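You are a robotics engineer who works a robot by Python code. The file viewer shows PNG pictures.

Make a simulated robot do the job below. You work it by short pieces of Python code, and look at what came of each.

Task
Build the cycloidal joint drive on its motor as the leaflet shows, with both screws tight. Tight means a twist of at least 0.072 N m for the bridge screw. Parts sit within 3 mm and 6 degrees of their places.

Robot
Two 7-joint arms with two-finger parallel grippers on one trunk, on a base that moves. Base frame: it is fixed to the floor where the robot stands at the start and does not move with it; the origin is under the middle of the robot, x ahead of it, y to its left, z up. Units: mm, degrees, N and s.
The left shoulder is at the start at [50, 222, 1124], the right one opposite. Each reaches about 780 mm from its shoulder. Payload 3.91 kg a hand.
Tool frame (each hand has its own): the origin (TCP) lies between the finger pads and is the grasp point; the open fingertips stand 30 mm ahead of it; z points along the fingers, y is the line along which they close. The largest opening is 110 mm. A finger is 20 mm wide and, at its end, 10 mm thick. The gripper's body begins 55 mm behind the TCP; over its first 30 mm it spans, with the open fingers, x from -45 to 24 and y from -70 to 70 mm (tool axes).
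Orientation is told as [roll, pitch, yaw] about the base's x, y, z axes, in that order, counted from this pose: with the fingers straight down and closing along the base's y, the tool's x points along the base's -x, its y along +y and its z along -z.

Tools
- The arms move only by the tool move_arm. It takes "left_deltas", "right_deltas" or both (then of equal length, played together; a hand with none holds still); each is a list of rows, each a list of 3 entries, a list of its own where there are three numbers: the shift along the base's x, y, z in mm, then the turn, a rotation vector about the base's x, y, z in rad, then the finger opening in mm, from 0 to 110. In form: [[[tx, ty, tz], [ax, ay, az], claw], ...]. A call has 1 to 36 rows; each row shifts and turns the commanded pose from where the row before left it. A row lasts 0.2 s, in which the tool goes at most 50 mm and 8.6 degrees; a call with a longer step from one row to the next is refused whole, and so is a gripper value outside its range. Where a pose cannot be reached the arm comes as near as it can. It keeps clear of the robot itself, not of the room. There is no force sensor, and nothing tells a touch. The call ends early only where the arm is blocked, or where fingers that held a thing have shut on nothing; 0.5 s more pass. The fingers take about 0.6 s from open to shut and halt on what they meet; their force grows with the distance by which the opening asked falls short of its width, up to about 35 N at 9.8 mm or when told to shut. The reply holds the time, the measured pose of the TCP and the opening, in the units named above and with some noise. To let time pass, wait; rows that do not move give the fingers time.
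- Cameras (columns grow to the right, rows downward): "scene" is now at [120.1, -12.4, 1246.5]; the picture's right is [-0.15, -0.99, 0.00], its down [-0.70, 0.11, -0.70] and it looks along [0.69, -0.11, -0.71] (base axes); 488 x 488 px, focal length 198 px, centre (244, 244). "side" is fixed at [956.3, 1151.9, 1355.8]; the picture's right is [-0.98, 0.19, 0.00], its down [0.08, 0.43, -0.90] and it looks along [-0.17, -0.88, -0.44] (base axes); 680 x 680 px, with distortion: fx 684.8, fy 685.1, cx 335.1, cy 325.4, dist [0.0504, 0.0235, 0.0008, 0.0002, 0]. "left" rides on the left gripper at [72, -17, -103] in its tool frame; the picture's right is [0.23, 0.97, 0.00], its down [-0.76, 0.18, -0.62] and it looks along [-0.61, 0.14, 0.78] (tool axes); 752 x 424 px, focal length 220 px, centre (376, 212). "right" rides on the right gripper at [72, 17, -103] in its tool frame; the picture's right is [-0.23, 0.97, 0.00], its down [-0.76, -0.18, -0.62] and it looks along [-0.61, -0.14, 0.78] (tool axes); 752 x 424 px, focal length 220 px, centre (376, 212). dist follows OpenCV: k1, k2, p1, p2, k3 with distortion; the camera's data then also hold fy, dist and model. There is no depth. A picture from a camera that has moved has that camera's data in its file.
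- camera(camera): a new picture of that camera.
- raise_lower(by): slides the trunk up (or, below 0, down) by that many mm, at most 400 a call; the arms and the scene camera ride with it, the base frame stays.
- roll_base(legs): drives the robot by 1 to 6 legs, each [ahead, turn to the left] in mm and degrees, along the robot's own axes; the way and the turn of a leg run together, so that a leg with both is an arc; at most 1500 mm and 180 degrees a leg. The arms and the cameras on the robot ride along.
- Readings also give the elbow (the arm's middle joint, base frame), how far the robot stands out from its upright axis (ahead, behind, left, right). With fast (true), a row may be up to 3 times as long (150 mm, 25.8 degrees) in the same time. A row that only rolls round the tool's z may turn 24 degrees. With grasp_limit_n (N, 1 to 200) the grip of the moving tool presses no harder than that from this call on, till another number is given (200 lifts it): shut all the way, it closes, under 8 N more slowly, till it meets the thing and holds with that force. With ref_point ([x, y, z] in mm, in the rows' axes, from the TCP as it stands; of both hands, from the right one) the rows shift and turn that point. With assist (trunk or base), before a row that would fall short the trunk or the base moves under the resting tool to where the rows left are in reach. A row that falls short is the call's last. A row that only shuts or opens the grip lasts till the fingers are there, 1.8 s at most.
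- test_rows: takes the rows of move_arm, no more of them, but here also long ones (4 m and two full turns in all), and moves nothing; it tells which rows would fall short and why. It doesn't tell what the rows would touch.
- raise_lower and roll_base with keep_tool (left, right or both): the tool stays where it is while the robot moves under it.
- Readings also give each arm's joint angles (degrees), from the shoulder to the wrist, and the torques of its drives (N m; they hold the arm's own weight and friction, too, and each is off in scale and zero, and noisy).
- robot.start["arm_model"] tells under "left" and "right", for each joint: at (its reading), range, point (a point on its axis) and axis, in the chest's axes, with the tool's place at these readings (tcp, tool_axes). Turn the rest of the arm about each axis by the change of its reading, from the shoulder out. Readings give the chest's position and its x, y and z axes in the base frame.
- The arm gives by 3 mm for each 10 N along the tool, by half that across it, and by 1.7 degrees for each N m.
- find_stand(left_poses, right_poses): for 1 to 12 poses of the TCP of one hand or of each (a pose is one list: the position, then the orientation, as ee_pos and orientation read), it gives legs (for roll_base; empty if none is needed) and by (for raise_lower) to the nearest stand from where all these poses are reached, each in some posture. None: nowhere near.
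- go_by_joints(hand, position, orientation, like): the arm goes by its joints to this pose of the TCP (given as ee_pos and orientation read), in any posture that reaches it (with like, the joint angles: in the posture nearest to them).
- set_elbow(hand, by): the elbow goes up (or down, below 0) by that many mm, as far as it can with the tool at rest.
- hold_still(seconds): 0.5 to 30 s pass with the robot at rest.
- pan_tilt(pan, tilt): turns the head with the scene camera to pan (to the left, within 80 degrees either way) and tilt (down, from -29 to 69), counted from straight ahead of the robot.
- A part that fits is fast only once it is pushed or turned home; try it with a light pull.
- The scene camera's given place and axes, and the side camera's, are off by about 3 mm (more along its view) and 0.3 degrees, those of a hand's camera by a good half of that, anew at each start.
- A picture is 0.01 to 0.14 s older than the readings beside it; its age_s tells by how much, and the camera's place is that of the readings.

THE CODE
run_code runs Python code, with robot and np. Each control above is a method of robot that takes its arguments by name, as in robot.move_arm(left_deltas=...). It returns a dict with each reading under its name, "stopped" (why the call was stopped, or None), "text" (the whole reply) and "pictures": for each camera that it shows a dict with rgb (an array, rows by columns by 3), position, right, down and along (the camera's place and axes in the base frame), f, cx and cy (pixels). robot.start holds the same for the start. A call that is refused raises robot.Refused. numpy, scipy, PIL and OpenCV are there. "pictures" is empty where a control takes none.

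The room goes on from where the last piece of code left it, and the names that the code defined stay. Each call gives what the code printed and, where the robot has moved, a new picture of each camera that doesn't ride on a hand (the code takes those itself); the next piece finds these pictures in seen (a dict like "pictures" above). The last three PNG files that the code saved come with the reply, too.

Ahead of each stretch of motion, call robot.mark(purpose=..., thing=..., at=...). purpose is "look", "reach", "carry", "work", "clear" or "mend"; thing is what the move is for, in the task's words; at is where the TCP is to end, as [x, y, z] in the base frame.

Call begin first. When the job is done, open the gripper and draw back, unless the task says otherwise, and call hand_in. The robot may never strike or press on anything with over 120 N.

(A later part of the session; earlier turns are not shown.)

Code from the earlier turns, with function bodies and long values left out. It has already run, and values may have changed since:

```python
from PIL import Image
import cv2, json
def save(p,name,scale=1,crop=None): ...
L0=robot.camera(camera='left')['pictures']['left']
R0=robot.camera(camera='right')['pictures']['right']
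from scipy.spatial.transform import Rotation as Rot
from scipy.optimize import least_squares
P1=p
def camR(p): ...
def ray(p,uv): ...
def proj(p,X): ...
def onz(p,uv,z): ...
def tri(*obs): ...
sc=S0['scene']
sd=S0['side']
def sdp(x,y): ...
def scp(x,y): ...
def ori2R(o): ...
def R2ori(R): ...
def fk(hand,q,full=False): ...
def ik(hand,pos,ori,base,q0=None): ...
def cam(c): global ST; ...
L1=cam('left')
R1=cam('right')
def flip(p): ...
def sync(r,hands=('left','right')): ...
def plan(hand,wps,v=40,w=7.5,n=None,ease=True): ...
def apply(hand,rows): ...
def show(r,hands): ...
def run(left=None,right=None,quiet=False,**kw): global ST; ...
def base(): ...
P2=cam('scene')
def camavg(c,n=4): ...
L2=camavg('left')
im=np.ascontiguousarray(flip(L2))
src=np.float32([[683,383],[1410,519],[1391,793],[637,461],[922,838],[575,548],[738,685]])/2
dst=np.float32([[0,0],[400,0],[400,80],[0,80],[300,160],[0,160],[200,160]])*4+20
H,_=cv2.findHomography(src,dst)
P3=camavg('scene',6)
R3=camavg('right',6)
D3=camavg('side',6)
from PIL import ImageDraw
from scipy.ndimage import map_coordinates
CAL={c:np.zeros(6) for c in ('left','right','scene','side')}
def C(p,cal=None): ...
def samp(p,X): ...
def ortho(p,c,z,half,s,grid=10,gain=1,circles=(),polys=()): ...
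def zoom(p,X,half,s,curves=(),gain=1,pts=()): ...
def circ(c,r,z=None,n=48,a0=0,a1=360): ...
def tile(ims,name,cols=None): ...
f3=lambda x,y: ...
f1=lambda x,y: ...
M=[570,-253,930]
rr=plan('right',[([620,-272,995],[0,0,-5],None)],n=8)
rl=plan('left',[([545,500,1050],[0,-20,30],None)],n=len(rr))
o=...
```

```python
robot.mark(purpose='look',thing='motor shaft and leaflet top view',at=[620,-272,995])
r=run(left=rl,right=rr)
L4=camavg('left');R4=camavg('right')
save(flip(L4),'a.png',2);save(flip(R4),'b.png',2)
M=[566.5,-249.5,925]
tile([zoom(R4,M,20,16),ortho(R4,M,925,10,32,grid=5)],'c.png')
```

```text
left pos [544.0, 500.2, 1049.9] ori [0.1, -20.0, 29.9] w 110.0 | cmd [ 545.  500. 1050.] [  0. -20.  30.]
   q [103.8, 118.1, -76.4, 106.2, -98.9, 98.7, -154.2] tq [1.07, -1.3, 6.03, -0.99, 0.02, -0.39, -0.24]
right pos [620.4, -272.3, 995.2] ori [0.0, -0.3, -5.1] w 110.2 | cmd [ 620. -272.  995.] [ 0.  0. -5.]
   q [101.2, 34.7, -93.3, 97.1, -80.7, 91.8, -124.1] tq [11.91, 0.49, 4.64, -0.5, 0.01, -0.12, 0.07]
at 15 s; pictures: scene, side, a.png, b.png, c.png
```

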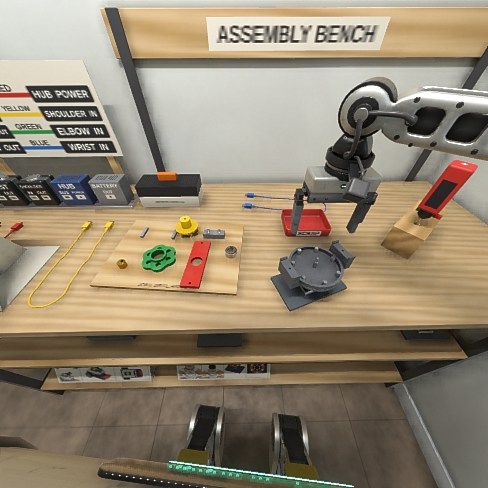

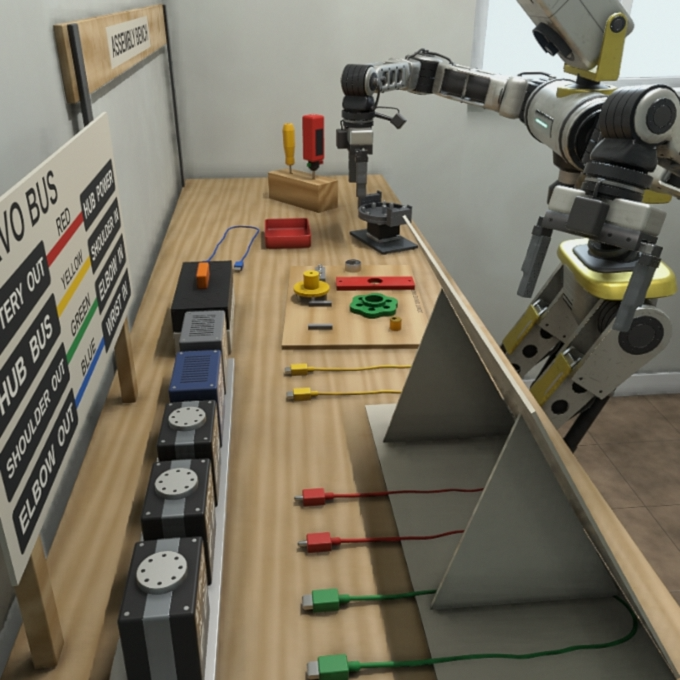

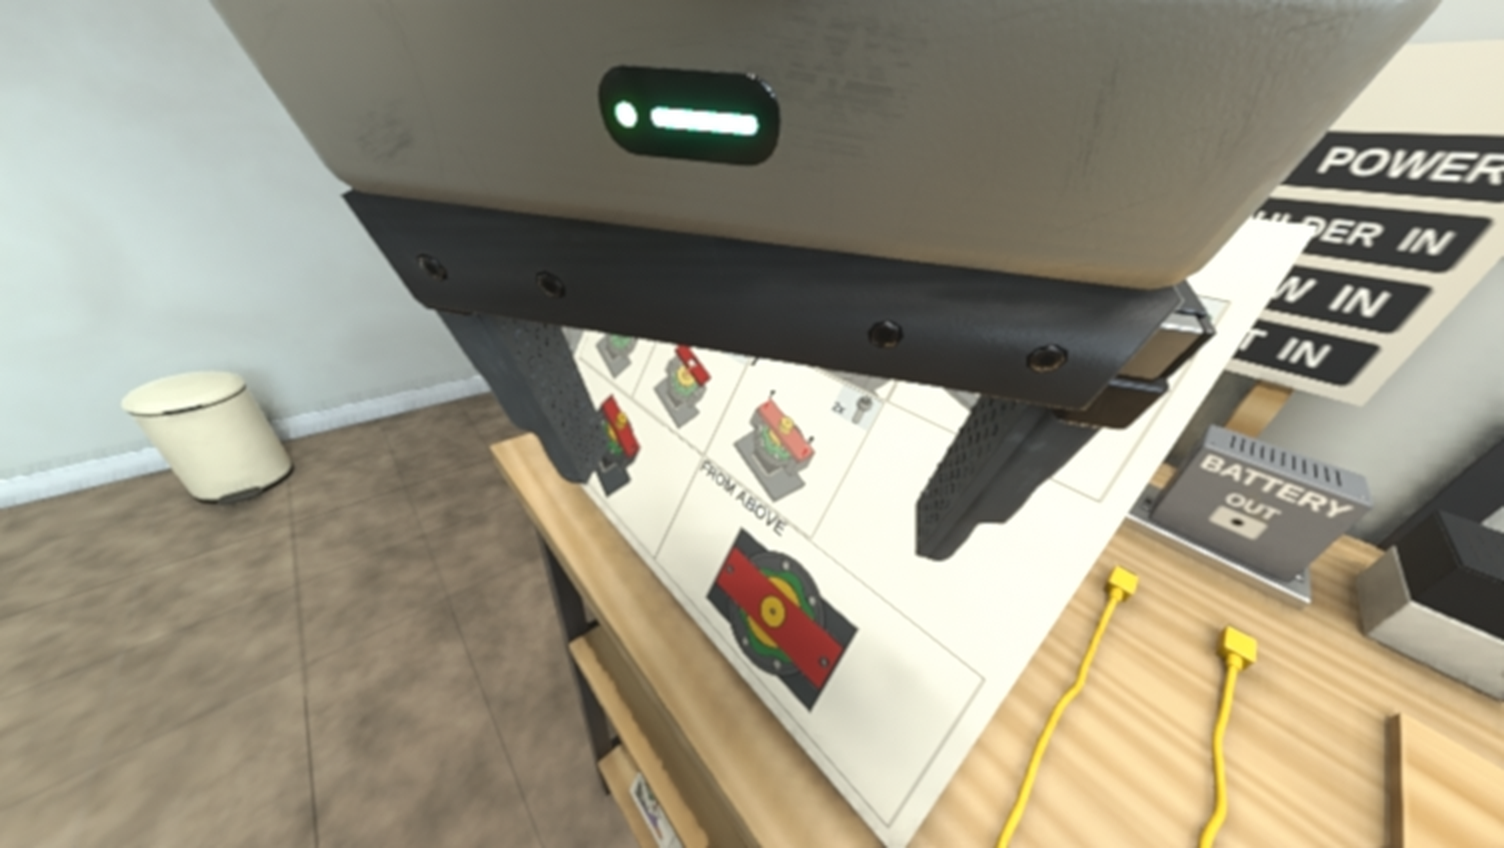

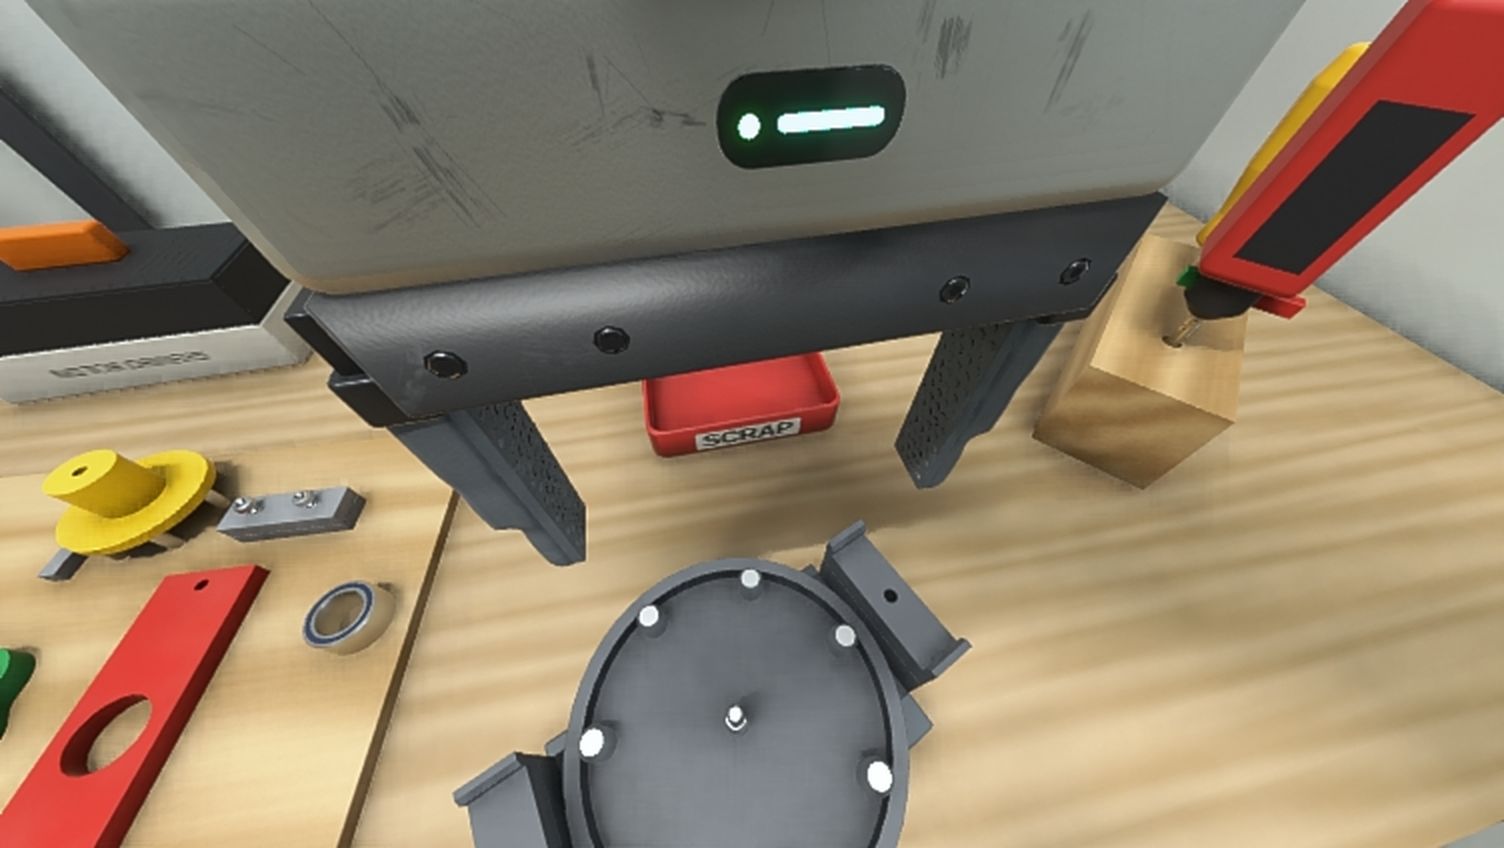

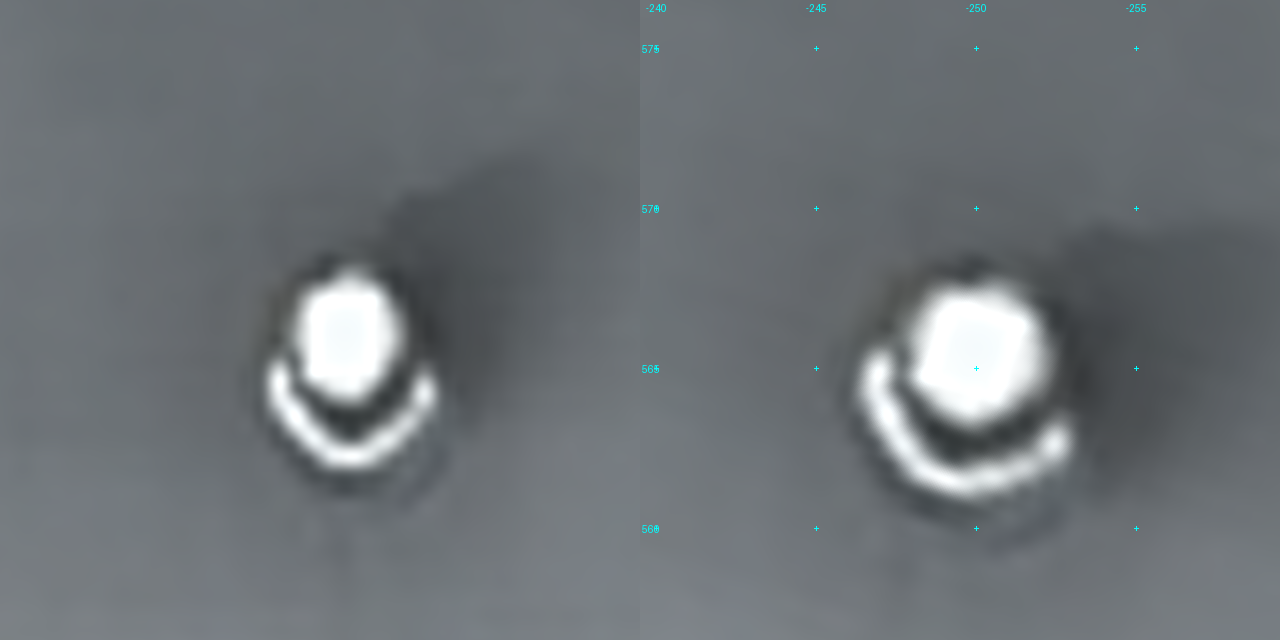

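```python
im=np.ascontiguousarray(flip(L4))
H=cv2.getPerspectiveTransform(np.float32([[743,527],[858,628],[811,711],[707,596]])/2-.5,np.float32([[100,130],[800,130],[800,580],[100,580]]))
save(cv2.warpPerspective(im,H,(900,710),flags=cv2.INTER_CUBIC),'a.png')
rl=plan('left',[([560,330,1040],[0,-8,20],80),([663,190,945],[0,0,10],50)])
rr=plan('right',[([580,-390,990],[0,0,5],None),([548,-435,945],[0,0,10],None)],n=len(rl))
print(len(rl),robot.test_rows(left_deltas=rl,right_deltas=rr)['text'])
```

```text
11 every row is in reach
at 15 s; pictures: scene, side, a.png
```

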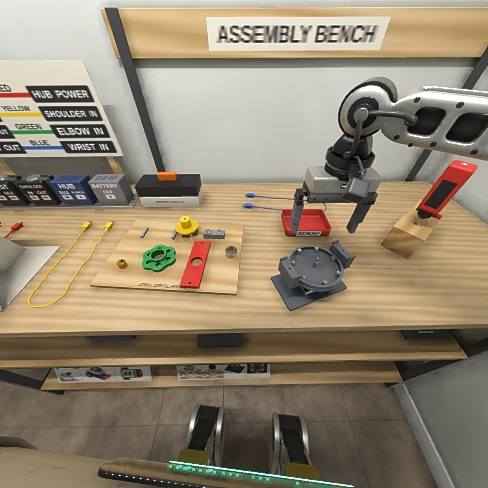

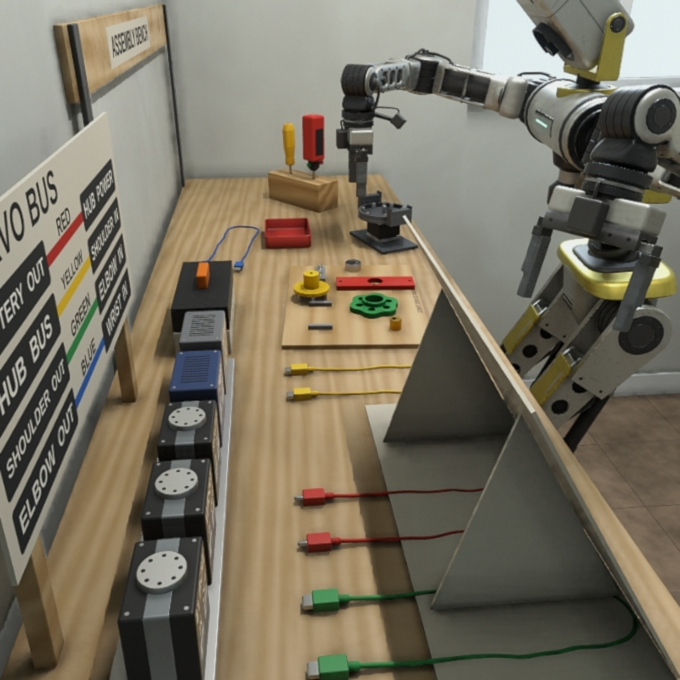

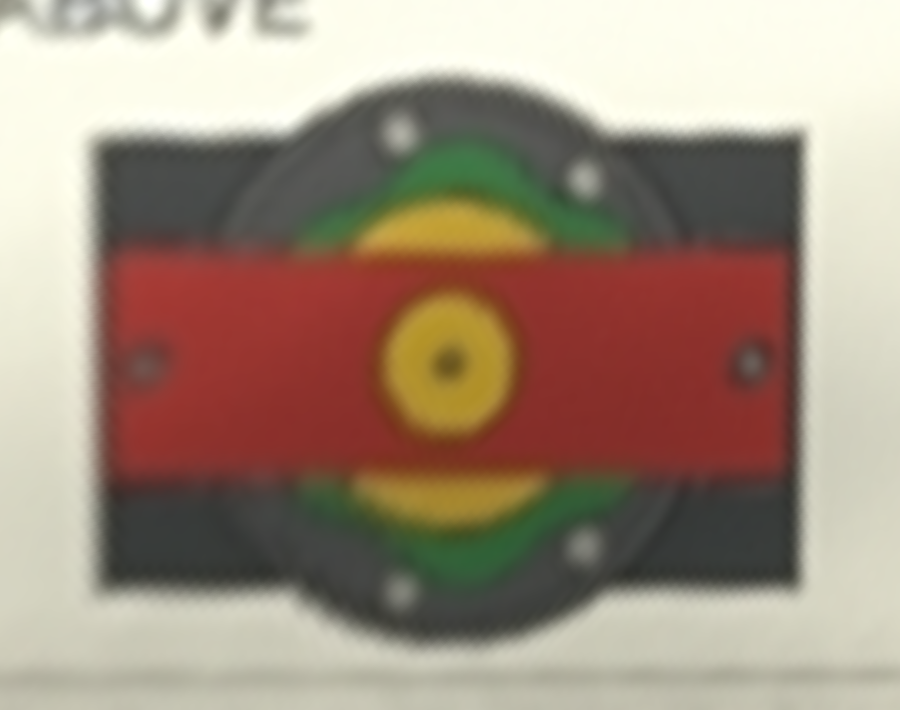

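```python
robot.mark(purpose='reach',thing='eccentric cam',at=[663,190,945])
r=run(left=rl,right=rr)
L5=camavg('left');R5=camavg('right')
save(flip(L5),'a.png',2);save(flip(R5),'b.png',2)
tile([zoom(R5,M,40,8),ortho(L5,[663,190],878,20,16,grid=5)],'c.png')
```

```text
left pos [660.9, 190.4, 944.2] ori [-0.2, 0.1, 9.8] w 49.0 | cmd [663. 190. 945.] [-0.  0. 10.]
   q [84.1, 71.5, -81.1, 110.7, -90.5, 93.6, -119.7] tq [9.39, 1.93, 6.3, -0.63, 0.07, -0.18, -0.15]
right pos [547.3, -437.0, 945.0] ori [0.0, -0.2, 9.7] w 110.2 | cmd [ 548. -435.  945.] [ 0.  0. 10.]
   q [96.9, 66.1, -96.4, 109.1, -87.4, 88.8, -158.3] tq [9.12, -1.61, 5.02, -0.42, 0.04, -0.07, 0.04]
at 18 s; pictures: scene, side, a.png, b.png, c.png
```

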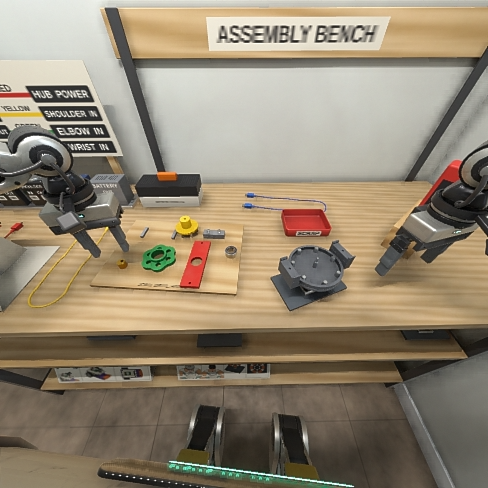

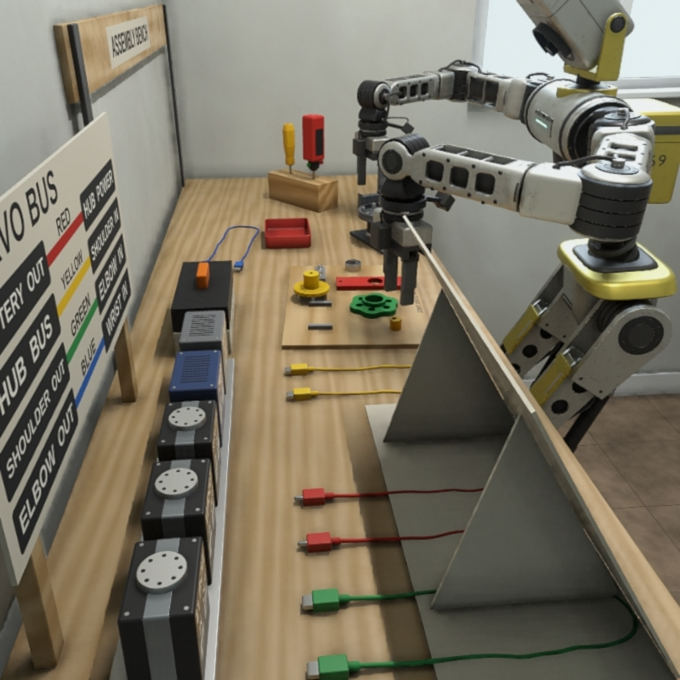

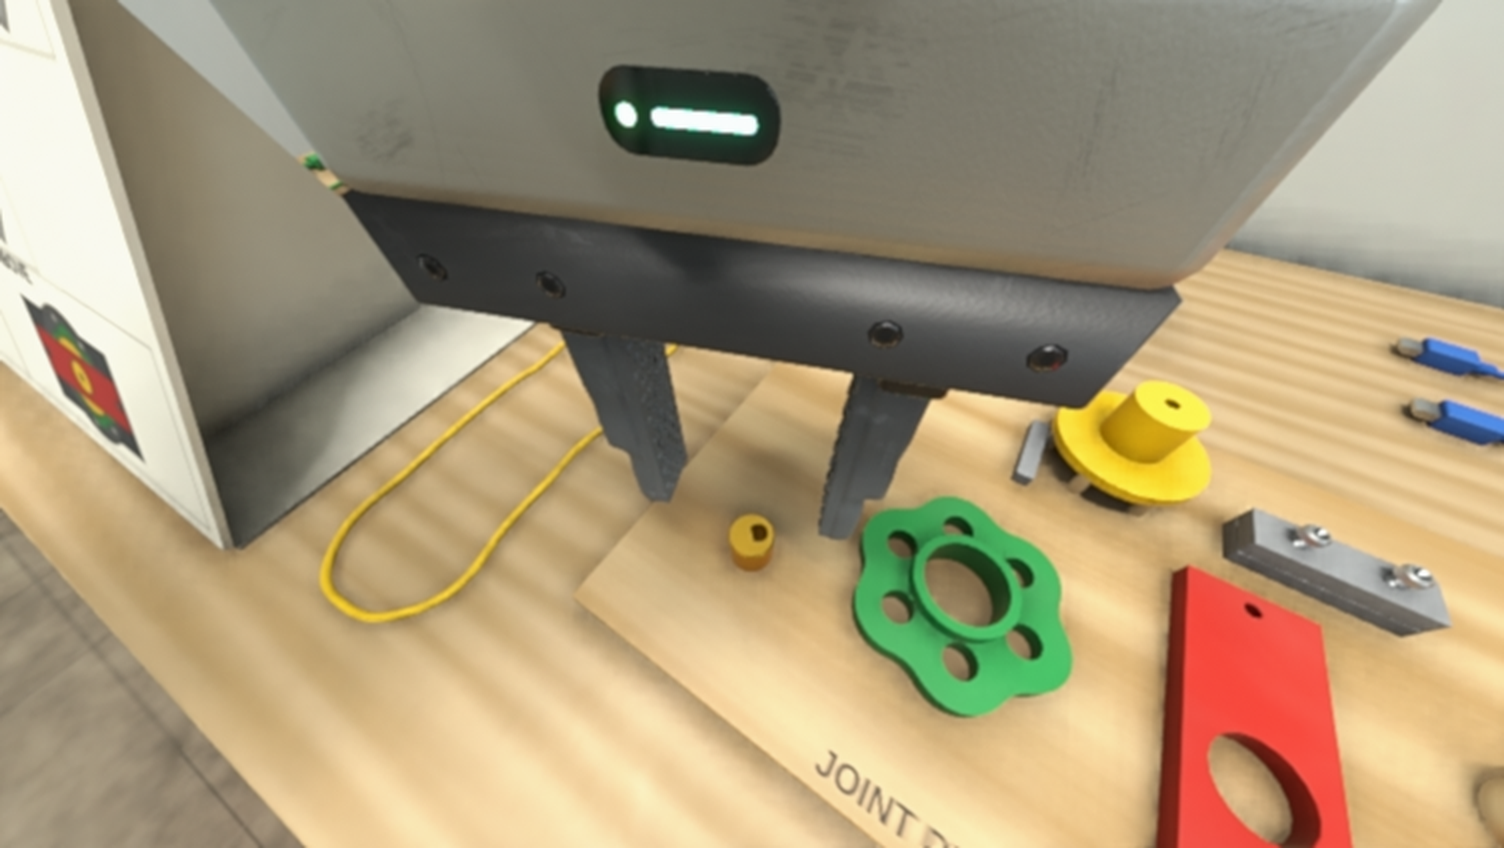

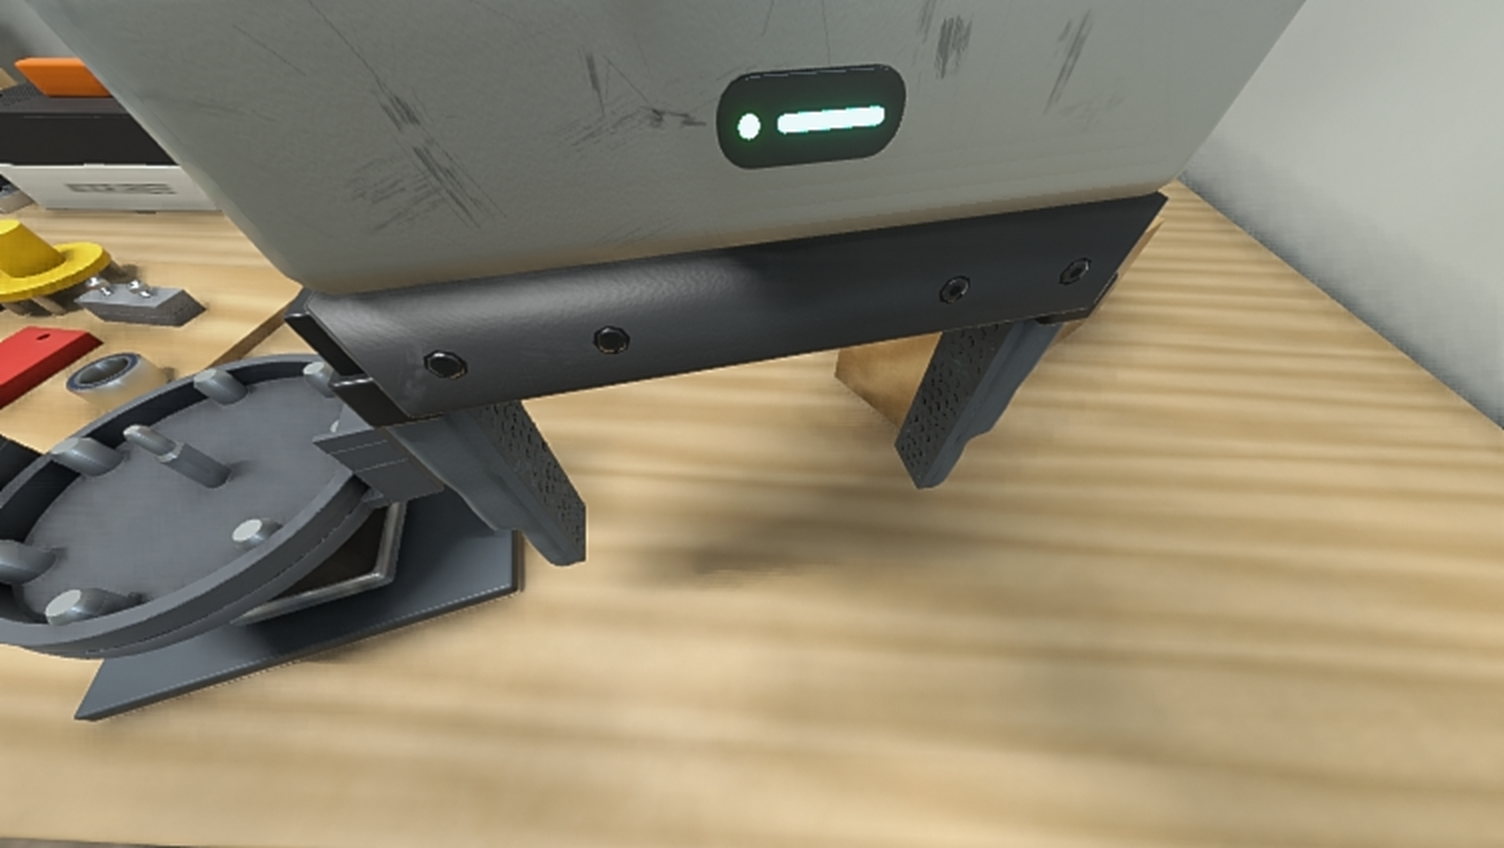

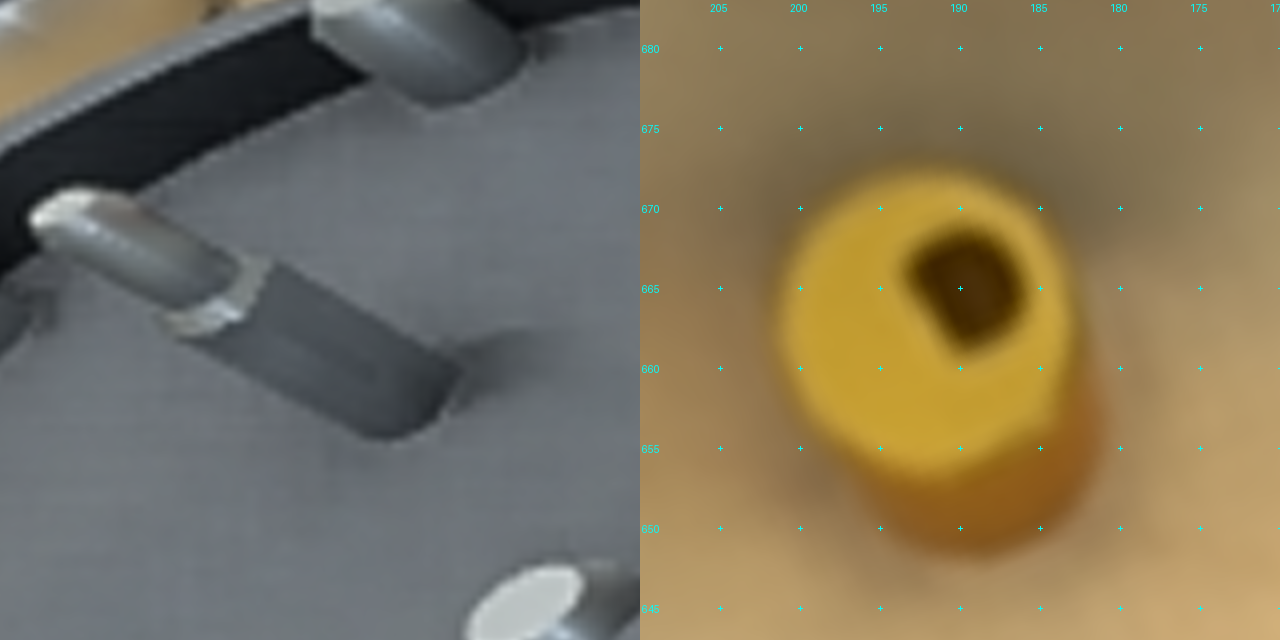

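```python
tile([ortho(L5,[700,80],869,135,5)],'a.png')
tile([ortho(L1,[690,50],869,160,4.2)],'b.png')
tile([ortho(R5,M,922,60,6),ortho(R4,M,922,60,6)],'c.png')
for i in range(3):
    r=robot.camera(camera='left');print(r.get('left_ee_pos'),r.get('left_orientation'),r['pictures']['left']['position'],r.get('time_s'))
```

```text
None None [ 591.4  162.2 1048.9] None
None None [ 591.4  162.2 1048.9] None
None None [ 591.4  162.2 1048.9] None
at 18 s; pictures: a.png, b.png, c.png
```

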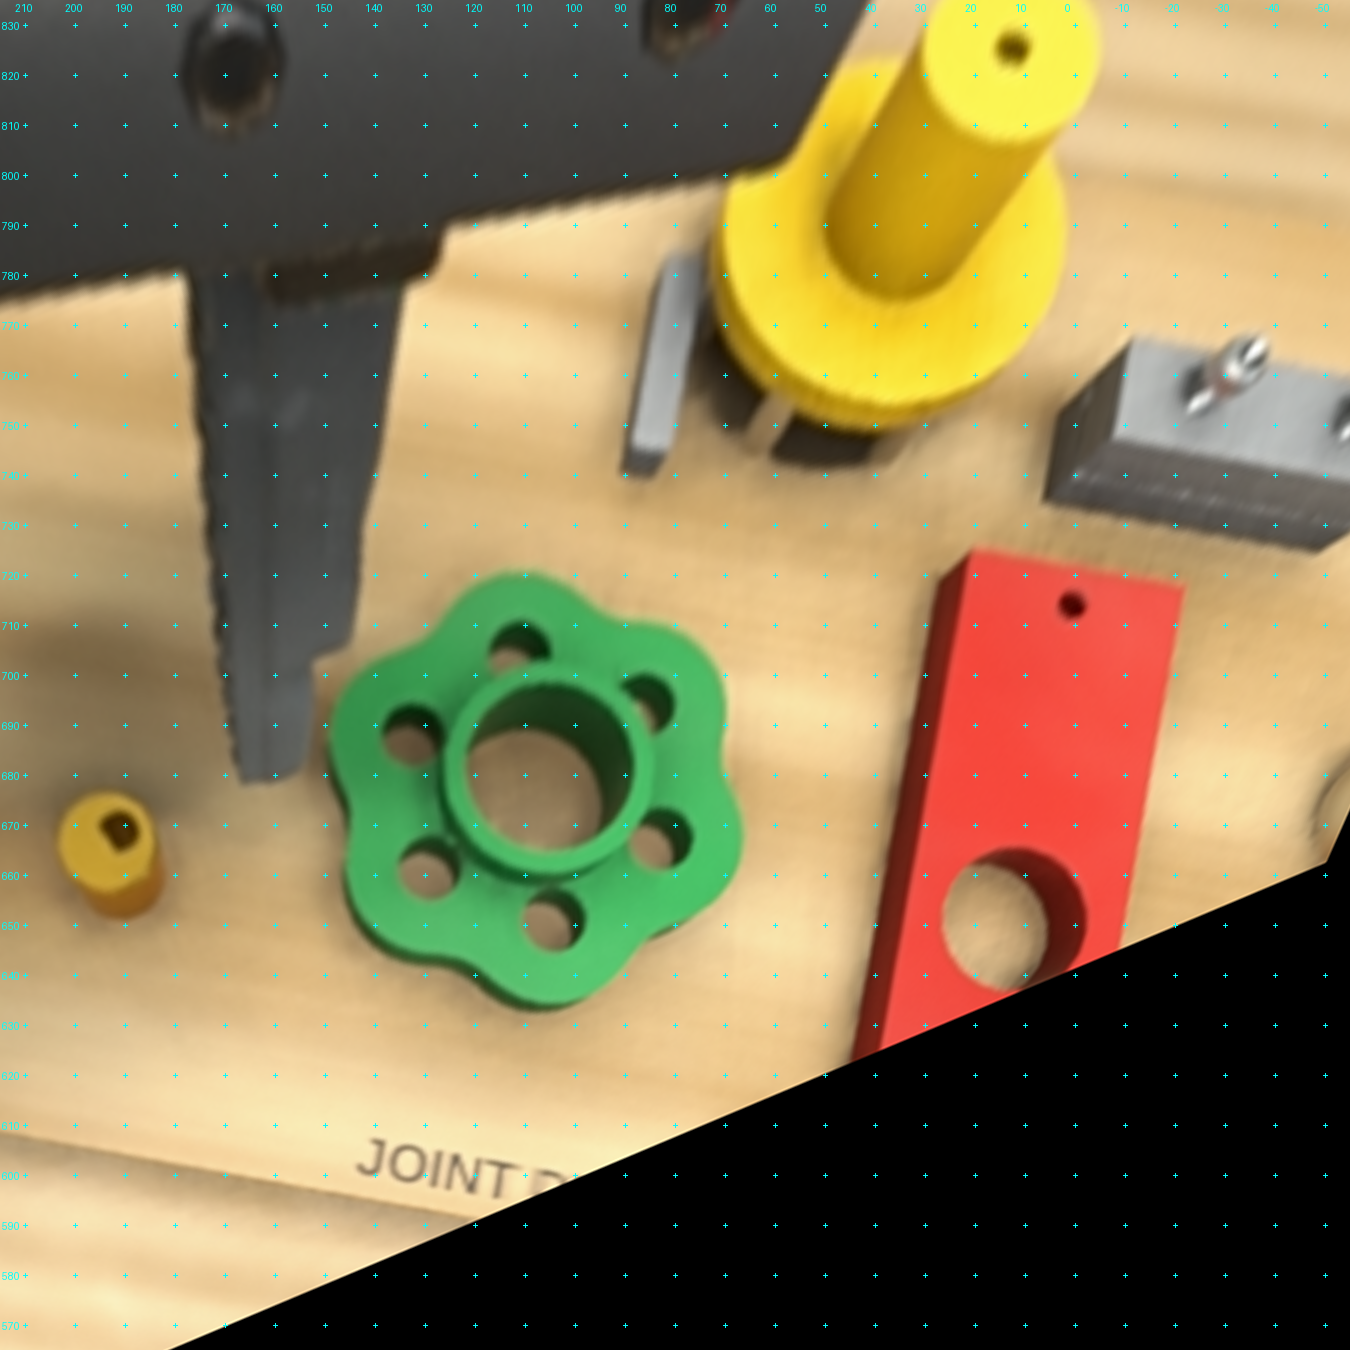

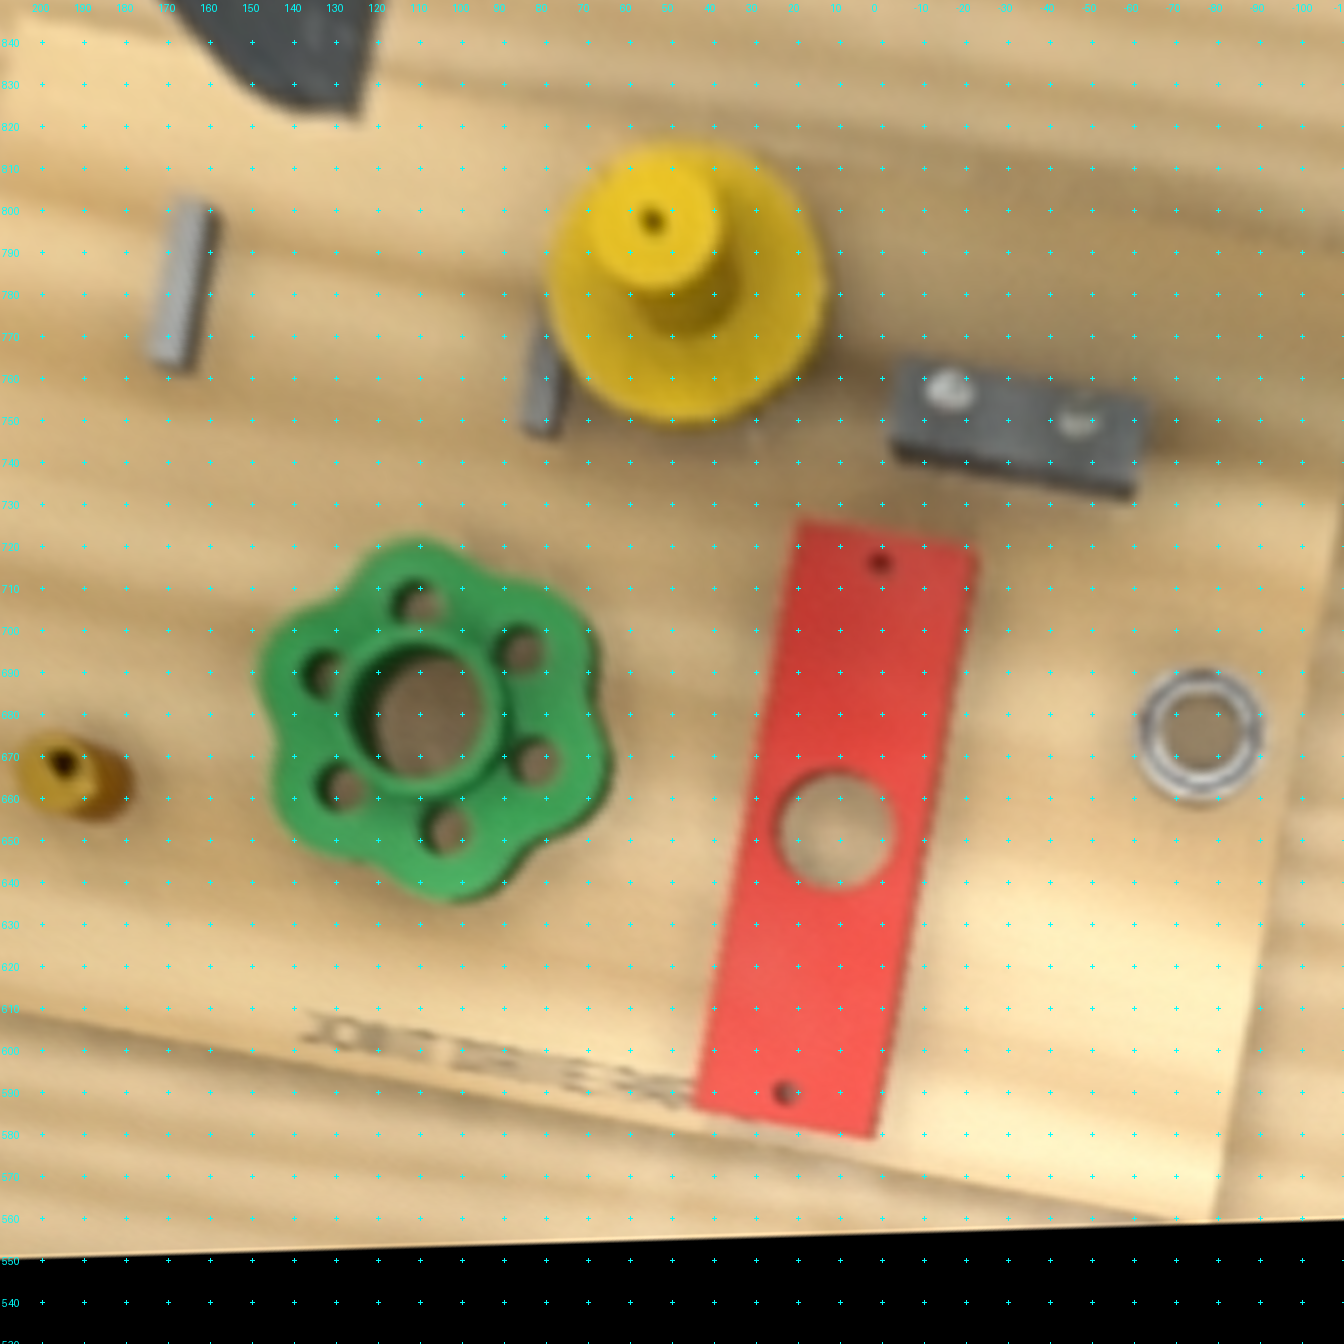

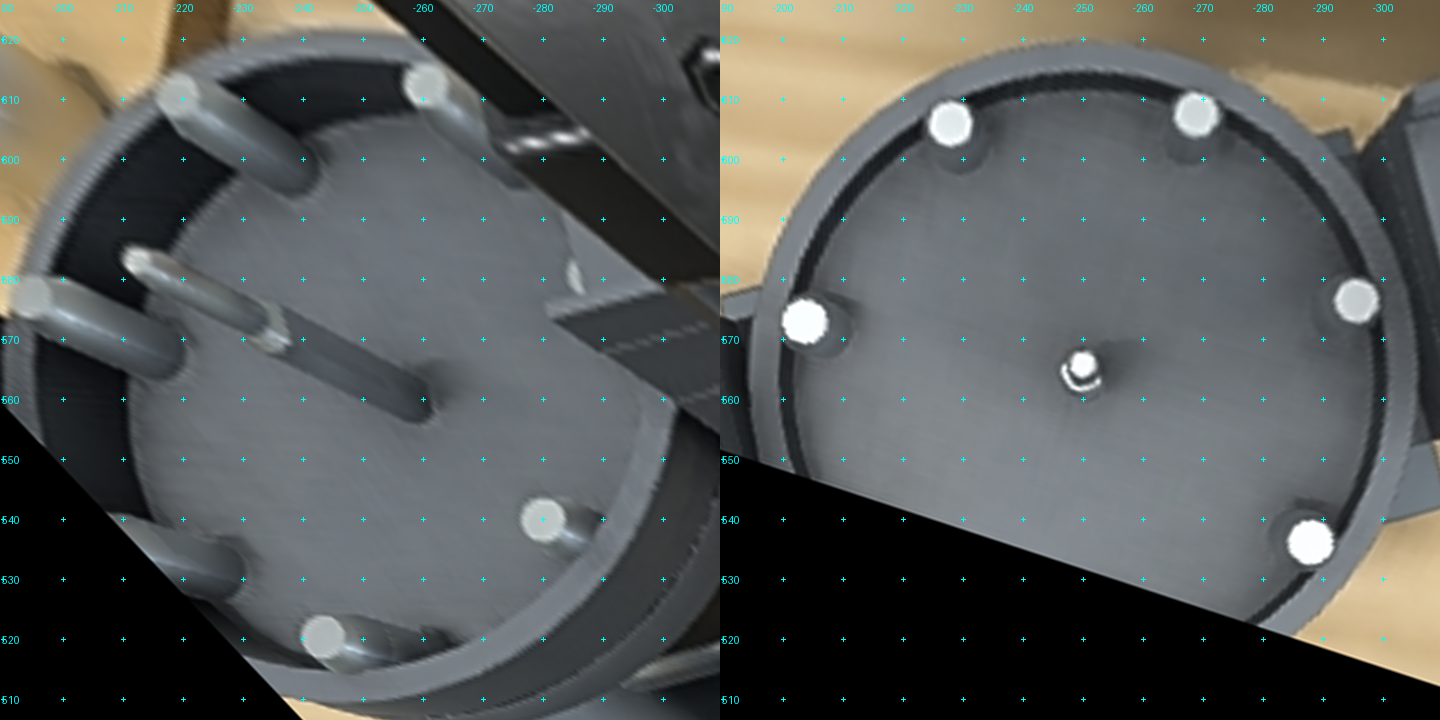

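```python
from scipy.optimize import minimize
def pxmm(p,X):
    pc=C(p);X=np.array(X,float);J=np.stack([proj(pc,X+e)-proj(pc,X) for e in ([1,0,0],[0,1,0])],1);return np.linalg.svd(J)[1]
def sampf(p,X,w=None):
    uv=proj(C(p),X)-.5
    if 'spl' not in p:
        from scipy.ndimage import spline_filter
        src=p.get('rgbf',p['rgb'].astype(np.float32));p['spl']=[spline_filter(src[...,k].astype(float)) for k in range(3)]
    return np.stack([map_coordinates(p['spl'][k],[uv[...,1],uv[...,0]],prefilter=False,mode='nearest') for k in range(3)],-1)
def fitcirc(p,c,r,sign=0,search=3,arc=(0,360),freer=True,n=48):
    """sign +1: bright inside, -1: dark inside, 0: any colour edge"""
    c=np.array(c,float);t=np.radians(np.linspace(arc[0],arc[1],n,endpoint=False));U=np.stack([np.cos(t),np.sin(t),0*t],-1)
    h=min(.6/np.sqrt(np.prod(pxmm(p,c))),r*.5)
    def score(k):
        k=np.atleast_2d(k);cc=c+np.c_[k[:,:2],0*k[:,0]];rr=(r+k[:,2]*freer)[:,None,None]
        d=sampf(p,cc[:,None]+U*(rr-h))-sampf(p,cc[:,None]+U*(rr+h))
        e=np.linalg.norm(d,axis=-1) if sign==0 else sign*d.mean(-1)
        return (np.sign(e)*(np.sqrt(np.abs(e)+4)-2)).mean(-1)
    g=np.arange(-search,search+.01,max(search/10,.15));K=np.array([[a,b,0] for a in g for b in g]);k0=K[np.argmax(score(K))]
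    s=minimize(lambda k:-score(k)[0]+(0 if abs(k[2])<max(.25*r,.5) else 10),k0,method='Nelder-Mead',options=dict(initial_simplex=np.vstack([k0,k0+.25*np.eye(3)]),xatol=.01,fatol=1e-4))
    return c+[s.x[0],s.x[1],0],r+s.x[2]*freer,-s.fun
M0=np.array([565.5,-249.5]);F={}
for k in range(7):
    a=np.radians(-74.7+k*360/7);F['pin%d'%k]=[np.array([M0[0]+45.7*np.cos(a),M0[1]+45.7*np.sin(a),927]),3.4,1]
F['tip']=[np.array([565.5,-249.5,946]),1.8,1]
F['postL']=[np.array([548.5,-188,940.]),2,-1];F['postR']=[np.array([582.5,-311,940.]),2,-1]
F['brF']=[np.array([715,.6,869]),2.5,-1];F['brN']=[np.array([589,23,869.]),2.5,-1];F['brC']=[np.array([652,11.5,869]),14.2,0]
F['outH']=[np.array([779,41.4,909]),2.3,-1];F['camT']=[np.array([663,191.5,878]),9.4,0]
F['hub']=[np.array([678.5,107.5,877]),16.2,-1];F['brg']=[np.array([673.5,-76,876]),15.5,0]
PIC=dict(L0=L0,L1=L1,L5=L5,R0=R0,R3=R3,R4=R4,R5=R5,P3=P3)
pins=lambda *k:['pin%d'%i for i in k]
VIS=dict(L0=pins(0,1,2,3,5,6)+['tip','postL','postR','brF','brN','brC','hub'],
 L1=pins(0,1,2,3)+['postR','brF','brN','brC','outH','camT','hub'],
 L5=['brF','brC','outH','camT','hub'],
 R0=pins(0,3,4,5,6)+['tip','postL'],
 R3=pins(0,1,3,4,5,6)+['tip','postL','postR','brF','brN','brC','outH','hub'],
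 R4=pins(0,1,2,3,6)+['tip','postR','brF','brC','outH'],
 R5=pins(1,2,3,5,6)+['tip','brF'],
 P3=pins(0,1,2,3,4,5,6)+['tip','postL','postR','brF','brN','brC','outH','hub'])
OBS={};ims=[]
def observe(pn,fs,search=4):
    ims=[]
    for fn in fs:
        X,r_,sg=F[fn];p=PIC[pn]
        c,rr_,s=fitcirc(p,X,r_,sg,search)
        OBS[pn,fn]=proj(C(p),c)
        hf=int(max(7,rr_*pxmm(p,c)[0]*1.3+2))
        im=zoom(p,c,hf,max(2,140//(2*hf)),[circ(c,rr_,n=20)]).resize((130,130));ImageDraw.Draw(im).text((2,2),'%s %s %.1f'%(pn,fn,rr_),fill=(0,255,0));ims.append(im)
    return ims
for pn in VIS: ims+=observe(pn,VIS[pn])
tile(ims,'a.png',11)
```

```text
at 18 s; pictures: a.png
```

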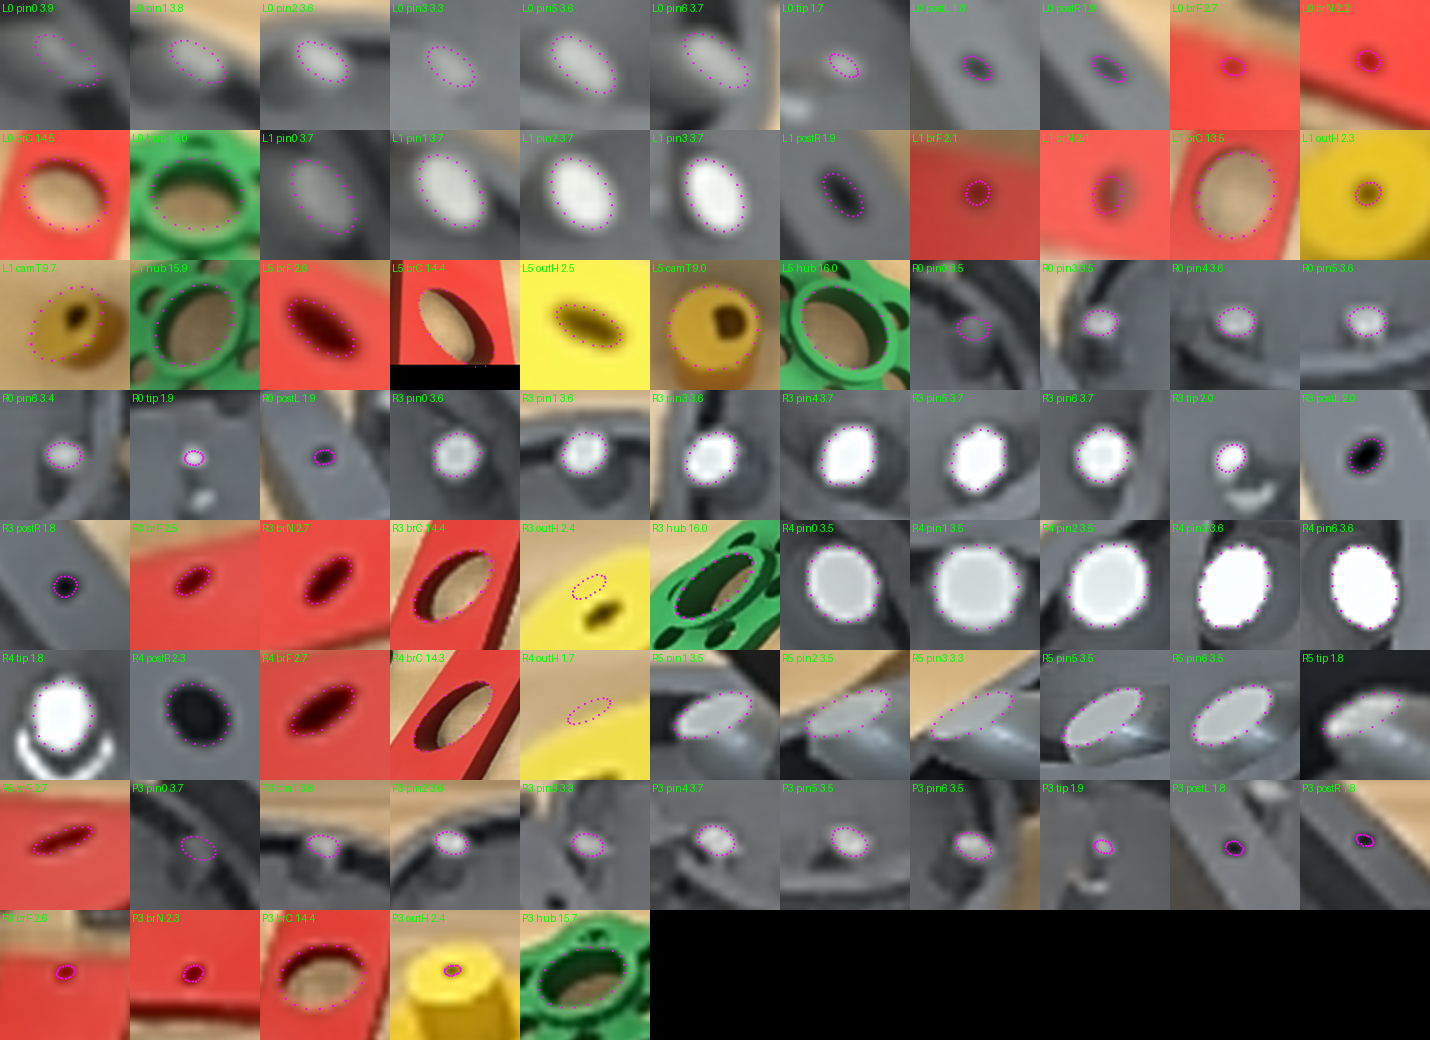

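```python
for k in [('L0','pin0'),('L1','brN'),('L1','brC'),('R3','outH'),('R4','outH'),('R5','pin3'),('R0','pin0')]: OBS.pop(k,None)
def C(p,cal=None,dp=None):
    k=(cal or CAL)[p['cam']];R=camR(p);q=dict(p)
    dp=p.get('dp',np.zeros(6)) if dp is None else dp
    q['position']=np.array(p['position'])+R@k[:3]+dp[:3]
    R2=Rot.from_rotvec(np.radians(dp[3:])).as_matrix()@R@Rot.from_rotvec(np.radians(k[3:6])).as_matrix()
    q['right'],q['down'],q['along']=R2.T
    return q
HS=np.array([565.5,-249.5,-74.7,45.7,927,946,63.7,940])
def hfeat(h):
    o={};e=lambda a:np.array([np.cos(np.radians(a)),np.sin(np.radians(a))])
    for k in range(7): o['pin%d'%k]=np.r_[h[:2]+h[3]*e(h[2]+k*360/7),h[4]]
    o['tip']=np.r_[h[:2],h[5]];o['postR']=np.r_[h[:2]+h[6]*e(h[2]),h[7]];o['postL']=np.r_[h[:2]-h[6]*e(h[2]),h[7]]
    return o
EXTRA=[]
def BA(verbose=True):
    global HS
    cams=['left','right','scene'];pn=sorted({k[0] for k in OBS});hk=hfeat(HS);fn=sorted({k[1] for k in OBS if k[1] not in hk})
    def un(x):
        cal={c:x[6*i:6*i+6] for i,c in enumerate(cams)};cal['side']=np.zeros(6);o=18;h=x[o:o+8];o+=8
        dp={n:x[o+6*i:o+6*i+6] for i,n in enumerate(pn)};o+=6*len(pn)
        X={n:x[o+3*i:o+3*i+3] for i,n in enumerate(fn)};X.update(hfeat(h));return cal,h,dp,X
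    keys={n:[k for k in OBS if k[0]==n] for n in pn};X0={n:F[n][0].copy() for n in fn}
    def res(x):
        cal,h,dp,X=un(x);r=[]
        for n in pn:
            pc=C(PIC[n],cal,dp[n]);e=(proj(pc,np.array([X[k[1]] for k in keys[n]]))-np.array([OBS[k] for k in keys[n]])).ravel()/.15
            r.append(np.sign(e)*np.sqrt(2*4*(np.sqrt(1+e*e/4)-1)))
        for n in pn: r.append(dp[n]/[.45,.45,.45,.06,.06,.06])
        for c in cams: r.append(cal[c]/(np.array([1.5,1.5,2,.2,.2,.2])*(2 if c=='scene' else 1)))
        for n in fn: r.append((X[n]-X0[n])/30)
        for f_ in EXTRA: r.append(f_(cal,X))
        return np.concatenate(r)
    x0=np.concatenate([CAL[c] for c in cams]+[HS]+[PIC[n].get('dp',np.zeros(6)) for n in pn]+[F[n][0] for n in fn])
    s=least_squares(res,x0);cal,h,dp,X=un(s.x);sd_=np.sqrt(np.diag(np.linalg.inv(s.jac.T@s.jac)))
    CAL.update(cal);HS=h
    for n in pn: PIC[n]['dp']=dp[n]
    for n in X: F[n][0]=X[n]
    for i,c in enumerate(cams): print(c,cal[c],'+-',sd_[6*i:6*i+6])
    print('HS',h,'+-',sd_[18:26])
    if verbose:
        for n in pn:
            e=proj(C(PIC[n]),np.array([X[k[1]] for k in keys[n]]))-np.array([OBS[k] for k in keys[n]]);en=np.linalg.norm(e,axis=1)
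            print(n,dp[n],'rms %.2f'%np.sqrt((e**2).mean()),[(k[1],round(v,2)) for k,v in zip(keys[n],en) if v>.45])
        for n in fn: print(n,X[n])
BA()
ims=observe('R3',['outH'],2)+observe('R4',['outH'],2)
BA()
tile(ims,'a.png')
```

```text
left [-1.46 -1.31 -0.88  0.01 -0.02 -0.16] +- [0.95 1.07 1.22 0.09 0.08 0.09]
right [ 1.07  1.66  1.12  0.03  0.1  -0.02] +- [0.9  0.97 1.28 0.06 0.07 0.08]
scene [-0.18 -0.59  1.95 -0.11 -0.05 -0.07] +- [1.32 1.48 1.31 0.16 0.13 0.1 ]
HS [ 566.16 -248.95  -74.92   45.82  927.79  943.78   63.8   940.82] +- [0.98 0.88 0.08 0.07 1.28 1.27 0.12 1.27]
L0 [ 0.37  0.26  0.1  -0.02 -0.04  0.04] rms 0.16 [('pin1', np.float64(0.57))]
L1 [-0.3  -0.31  0.13  0.01  0.03 -0.04] rms 0.08 []
L5 [-0.22 -0.08 -0.27 -0.    0.01  0.01] rms 0.02 []
P3 [ 0.03  0.   -0.01 -0.    0.    0.  ] rms 0.13 [('pin0', np.float64(0.52))]
R0 [-0.06  0.48 -0.02  0.04  0.01  0.05] rms 0.04 []
R3 [-0.32 -0.5  -0.41 -0.05  0.03  0.01] rms 0.06 []
R4 [ 0.21  0.3   0.56  0.04 -0.03  0.01] rms 0.06 []
R5 [ 0.28 -0.15 -0.09 -0.02 -0.01 -0.06] rms 0.05 []
brC [650.57   9.16 868.12]
brF [713.67  -2.06 868.41]
brN [587.72  20.3  868.51]
camT [662.95 190.35 874.75]
hub [676.87 105.23 876.7 ]
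outH [775.36  41.94 906.69]
left [-1.49 -1.32 -0.86  0.03 -0.02 -0.16] +- [0.95 1.06 1.22 0.09 0.08 0.09]
right [ 1.02  1.58  1.06  0.02  0.11 -0.02] +- [0.9  0.97 1.28 0.06 0.07 0.08]
scene [-0.2  -0.66  1.92 -0.12 -0.05 -0.07] +- [1.31 1.47 1.31 0.16 0.13 0.1 ]
HS [ 566.07 -248.96  -74.91   45.82  927.79  943.79   63.8   940.83] +- [0.97 0.88 0.08 0.07 1.27 1.27 0.12 1.27]
L0 [ 0.37  0.28  0.15 -0.01 -0.05  0.04] rms 0.16 [('pin1', np.float64(0.58))]
L1 [-0.29 -0.31  0.13  0.01  0.03 -0.04] rms 0.08 []
L5 [-0.22 -0.12 -0.31 -0.01  0.02  0.02] rms 0.02 []
P3 [ 0.03  0.   -0.01 -0.    0.    0.  ] rms 0.13 [('pin0', np.float64(0.52))]
R0 [-0.07  0.48 -0.03  0.04  0.01  0.05] rms 0.04 []
R3 [-0.31 -0.5  -0.4  -0.05  0.04  0.  ] rms 0.06 []
R4 [ 0.17  0.3   0.57  0.04 -0.04  0.02] rms 0.06 []
R5 [ 0.31 -0.13 -0.09 -0.02 -0.01 -0.06] rms 0.05 []
brC [650.47   9.16 868.17]
brF [713.55  -2.05 868.45]
brN [587.63  20.28 868.54]
camT [662.81 190.23 874.85]
hub [676.75 105.18 876.74]
outH [775.26  41.89 906.58]
at 18 s; pictures: a.png
```

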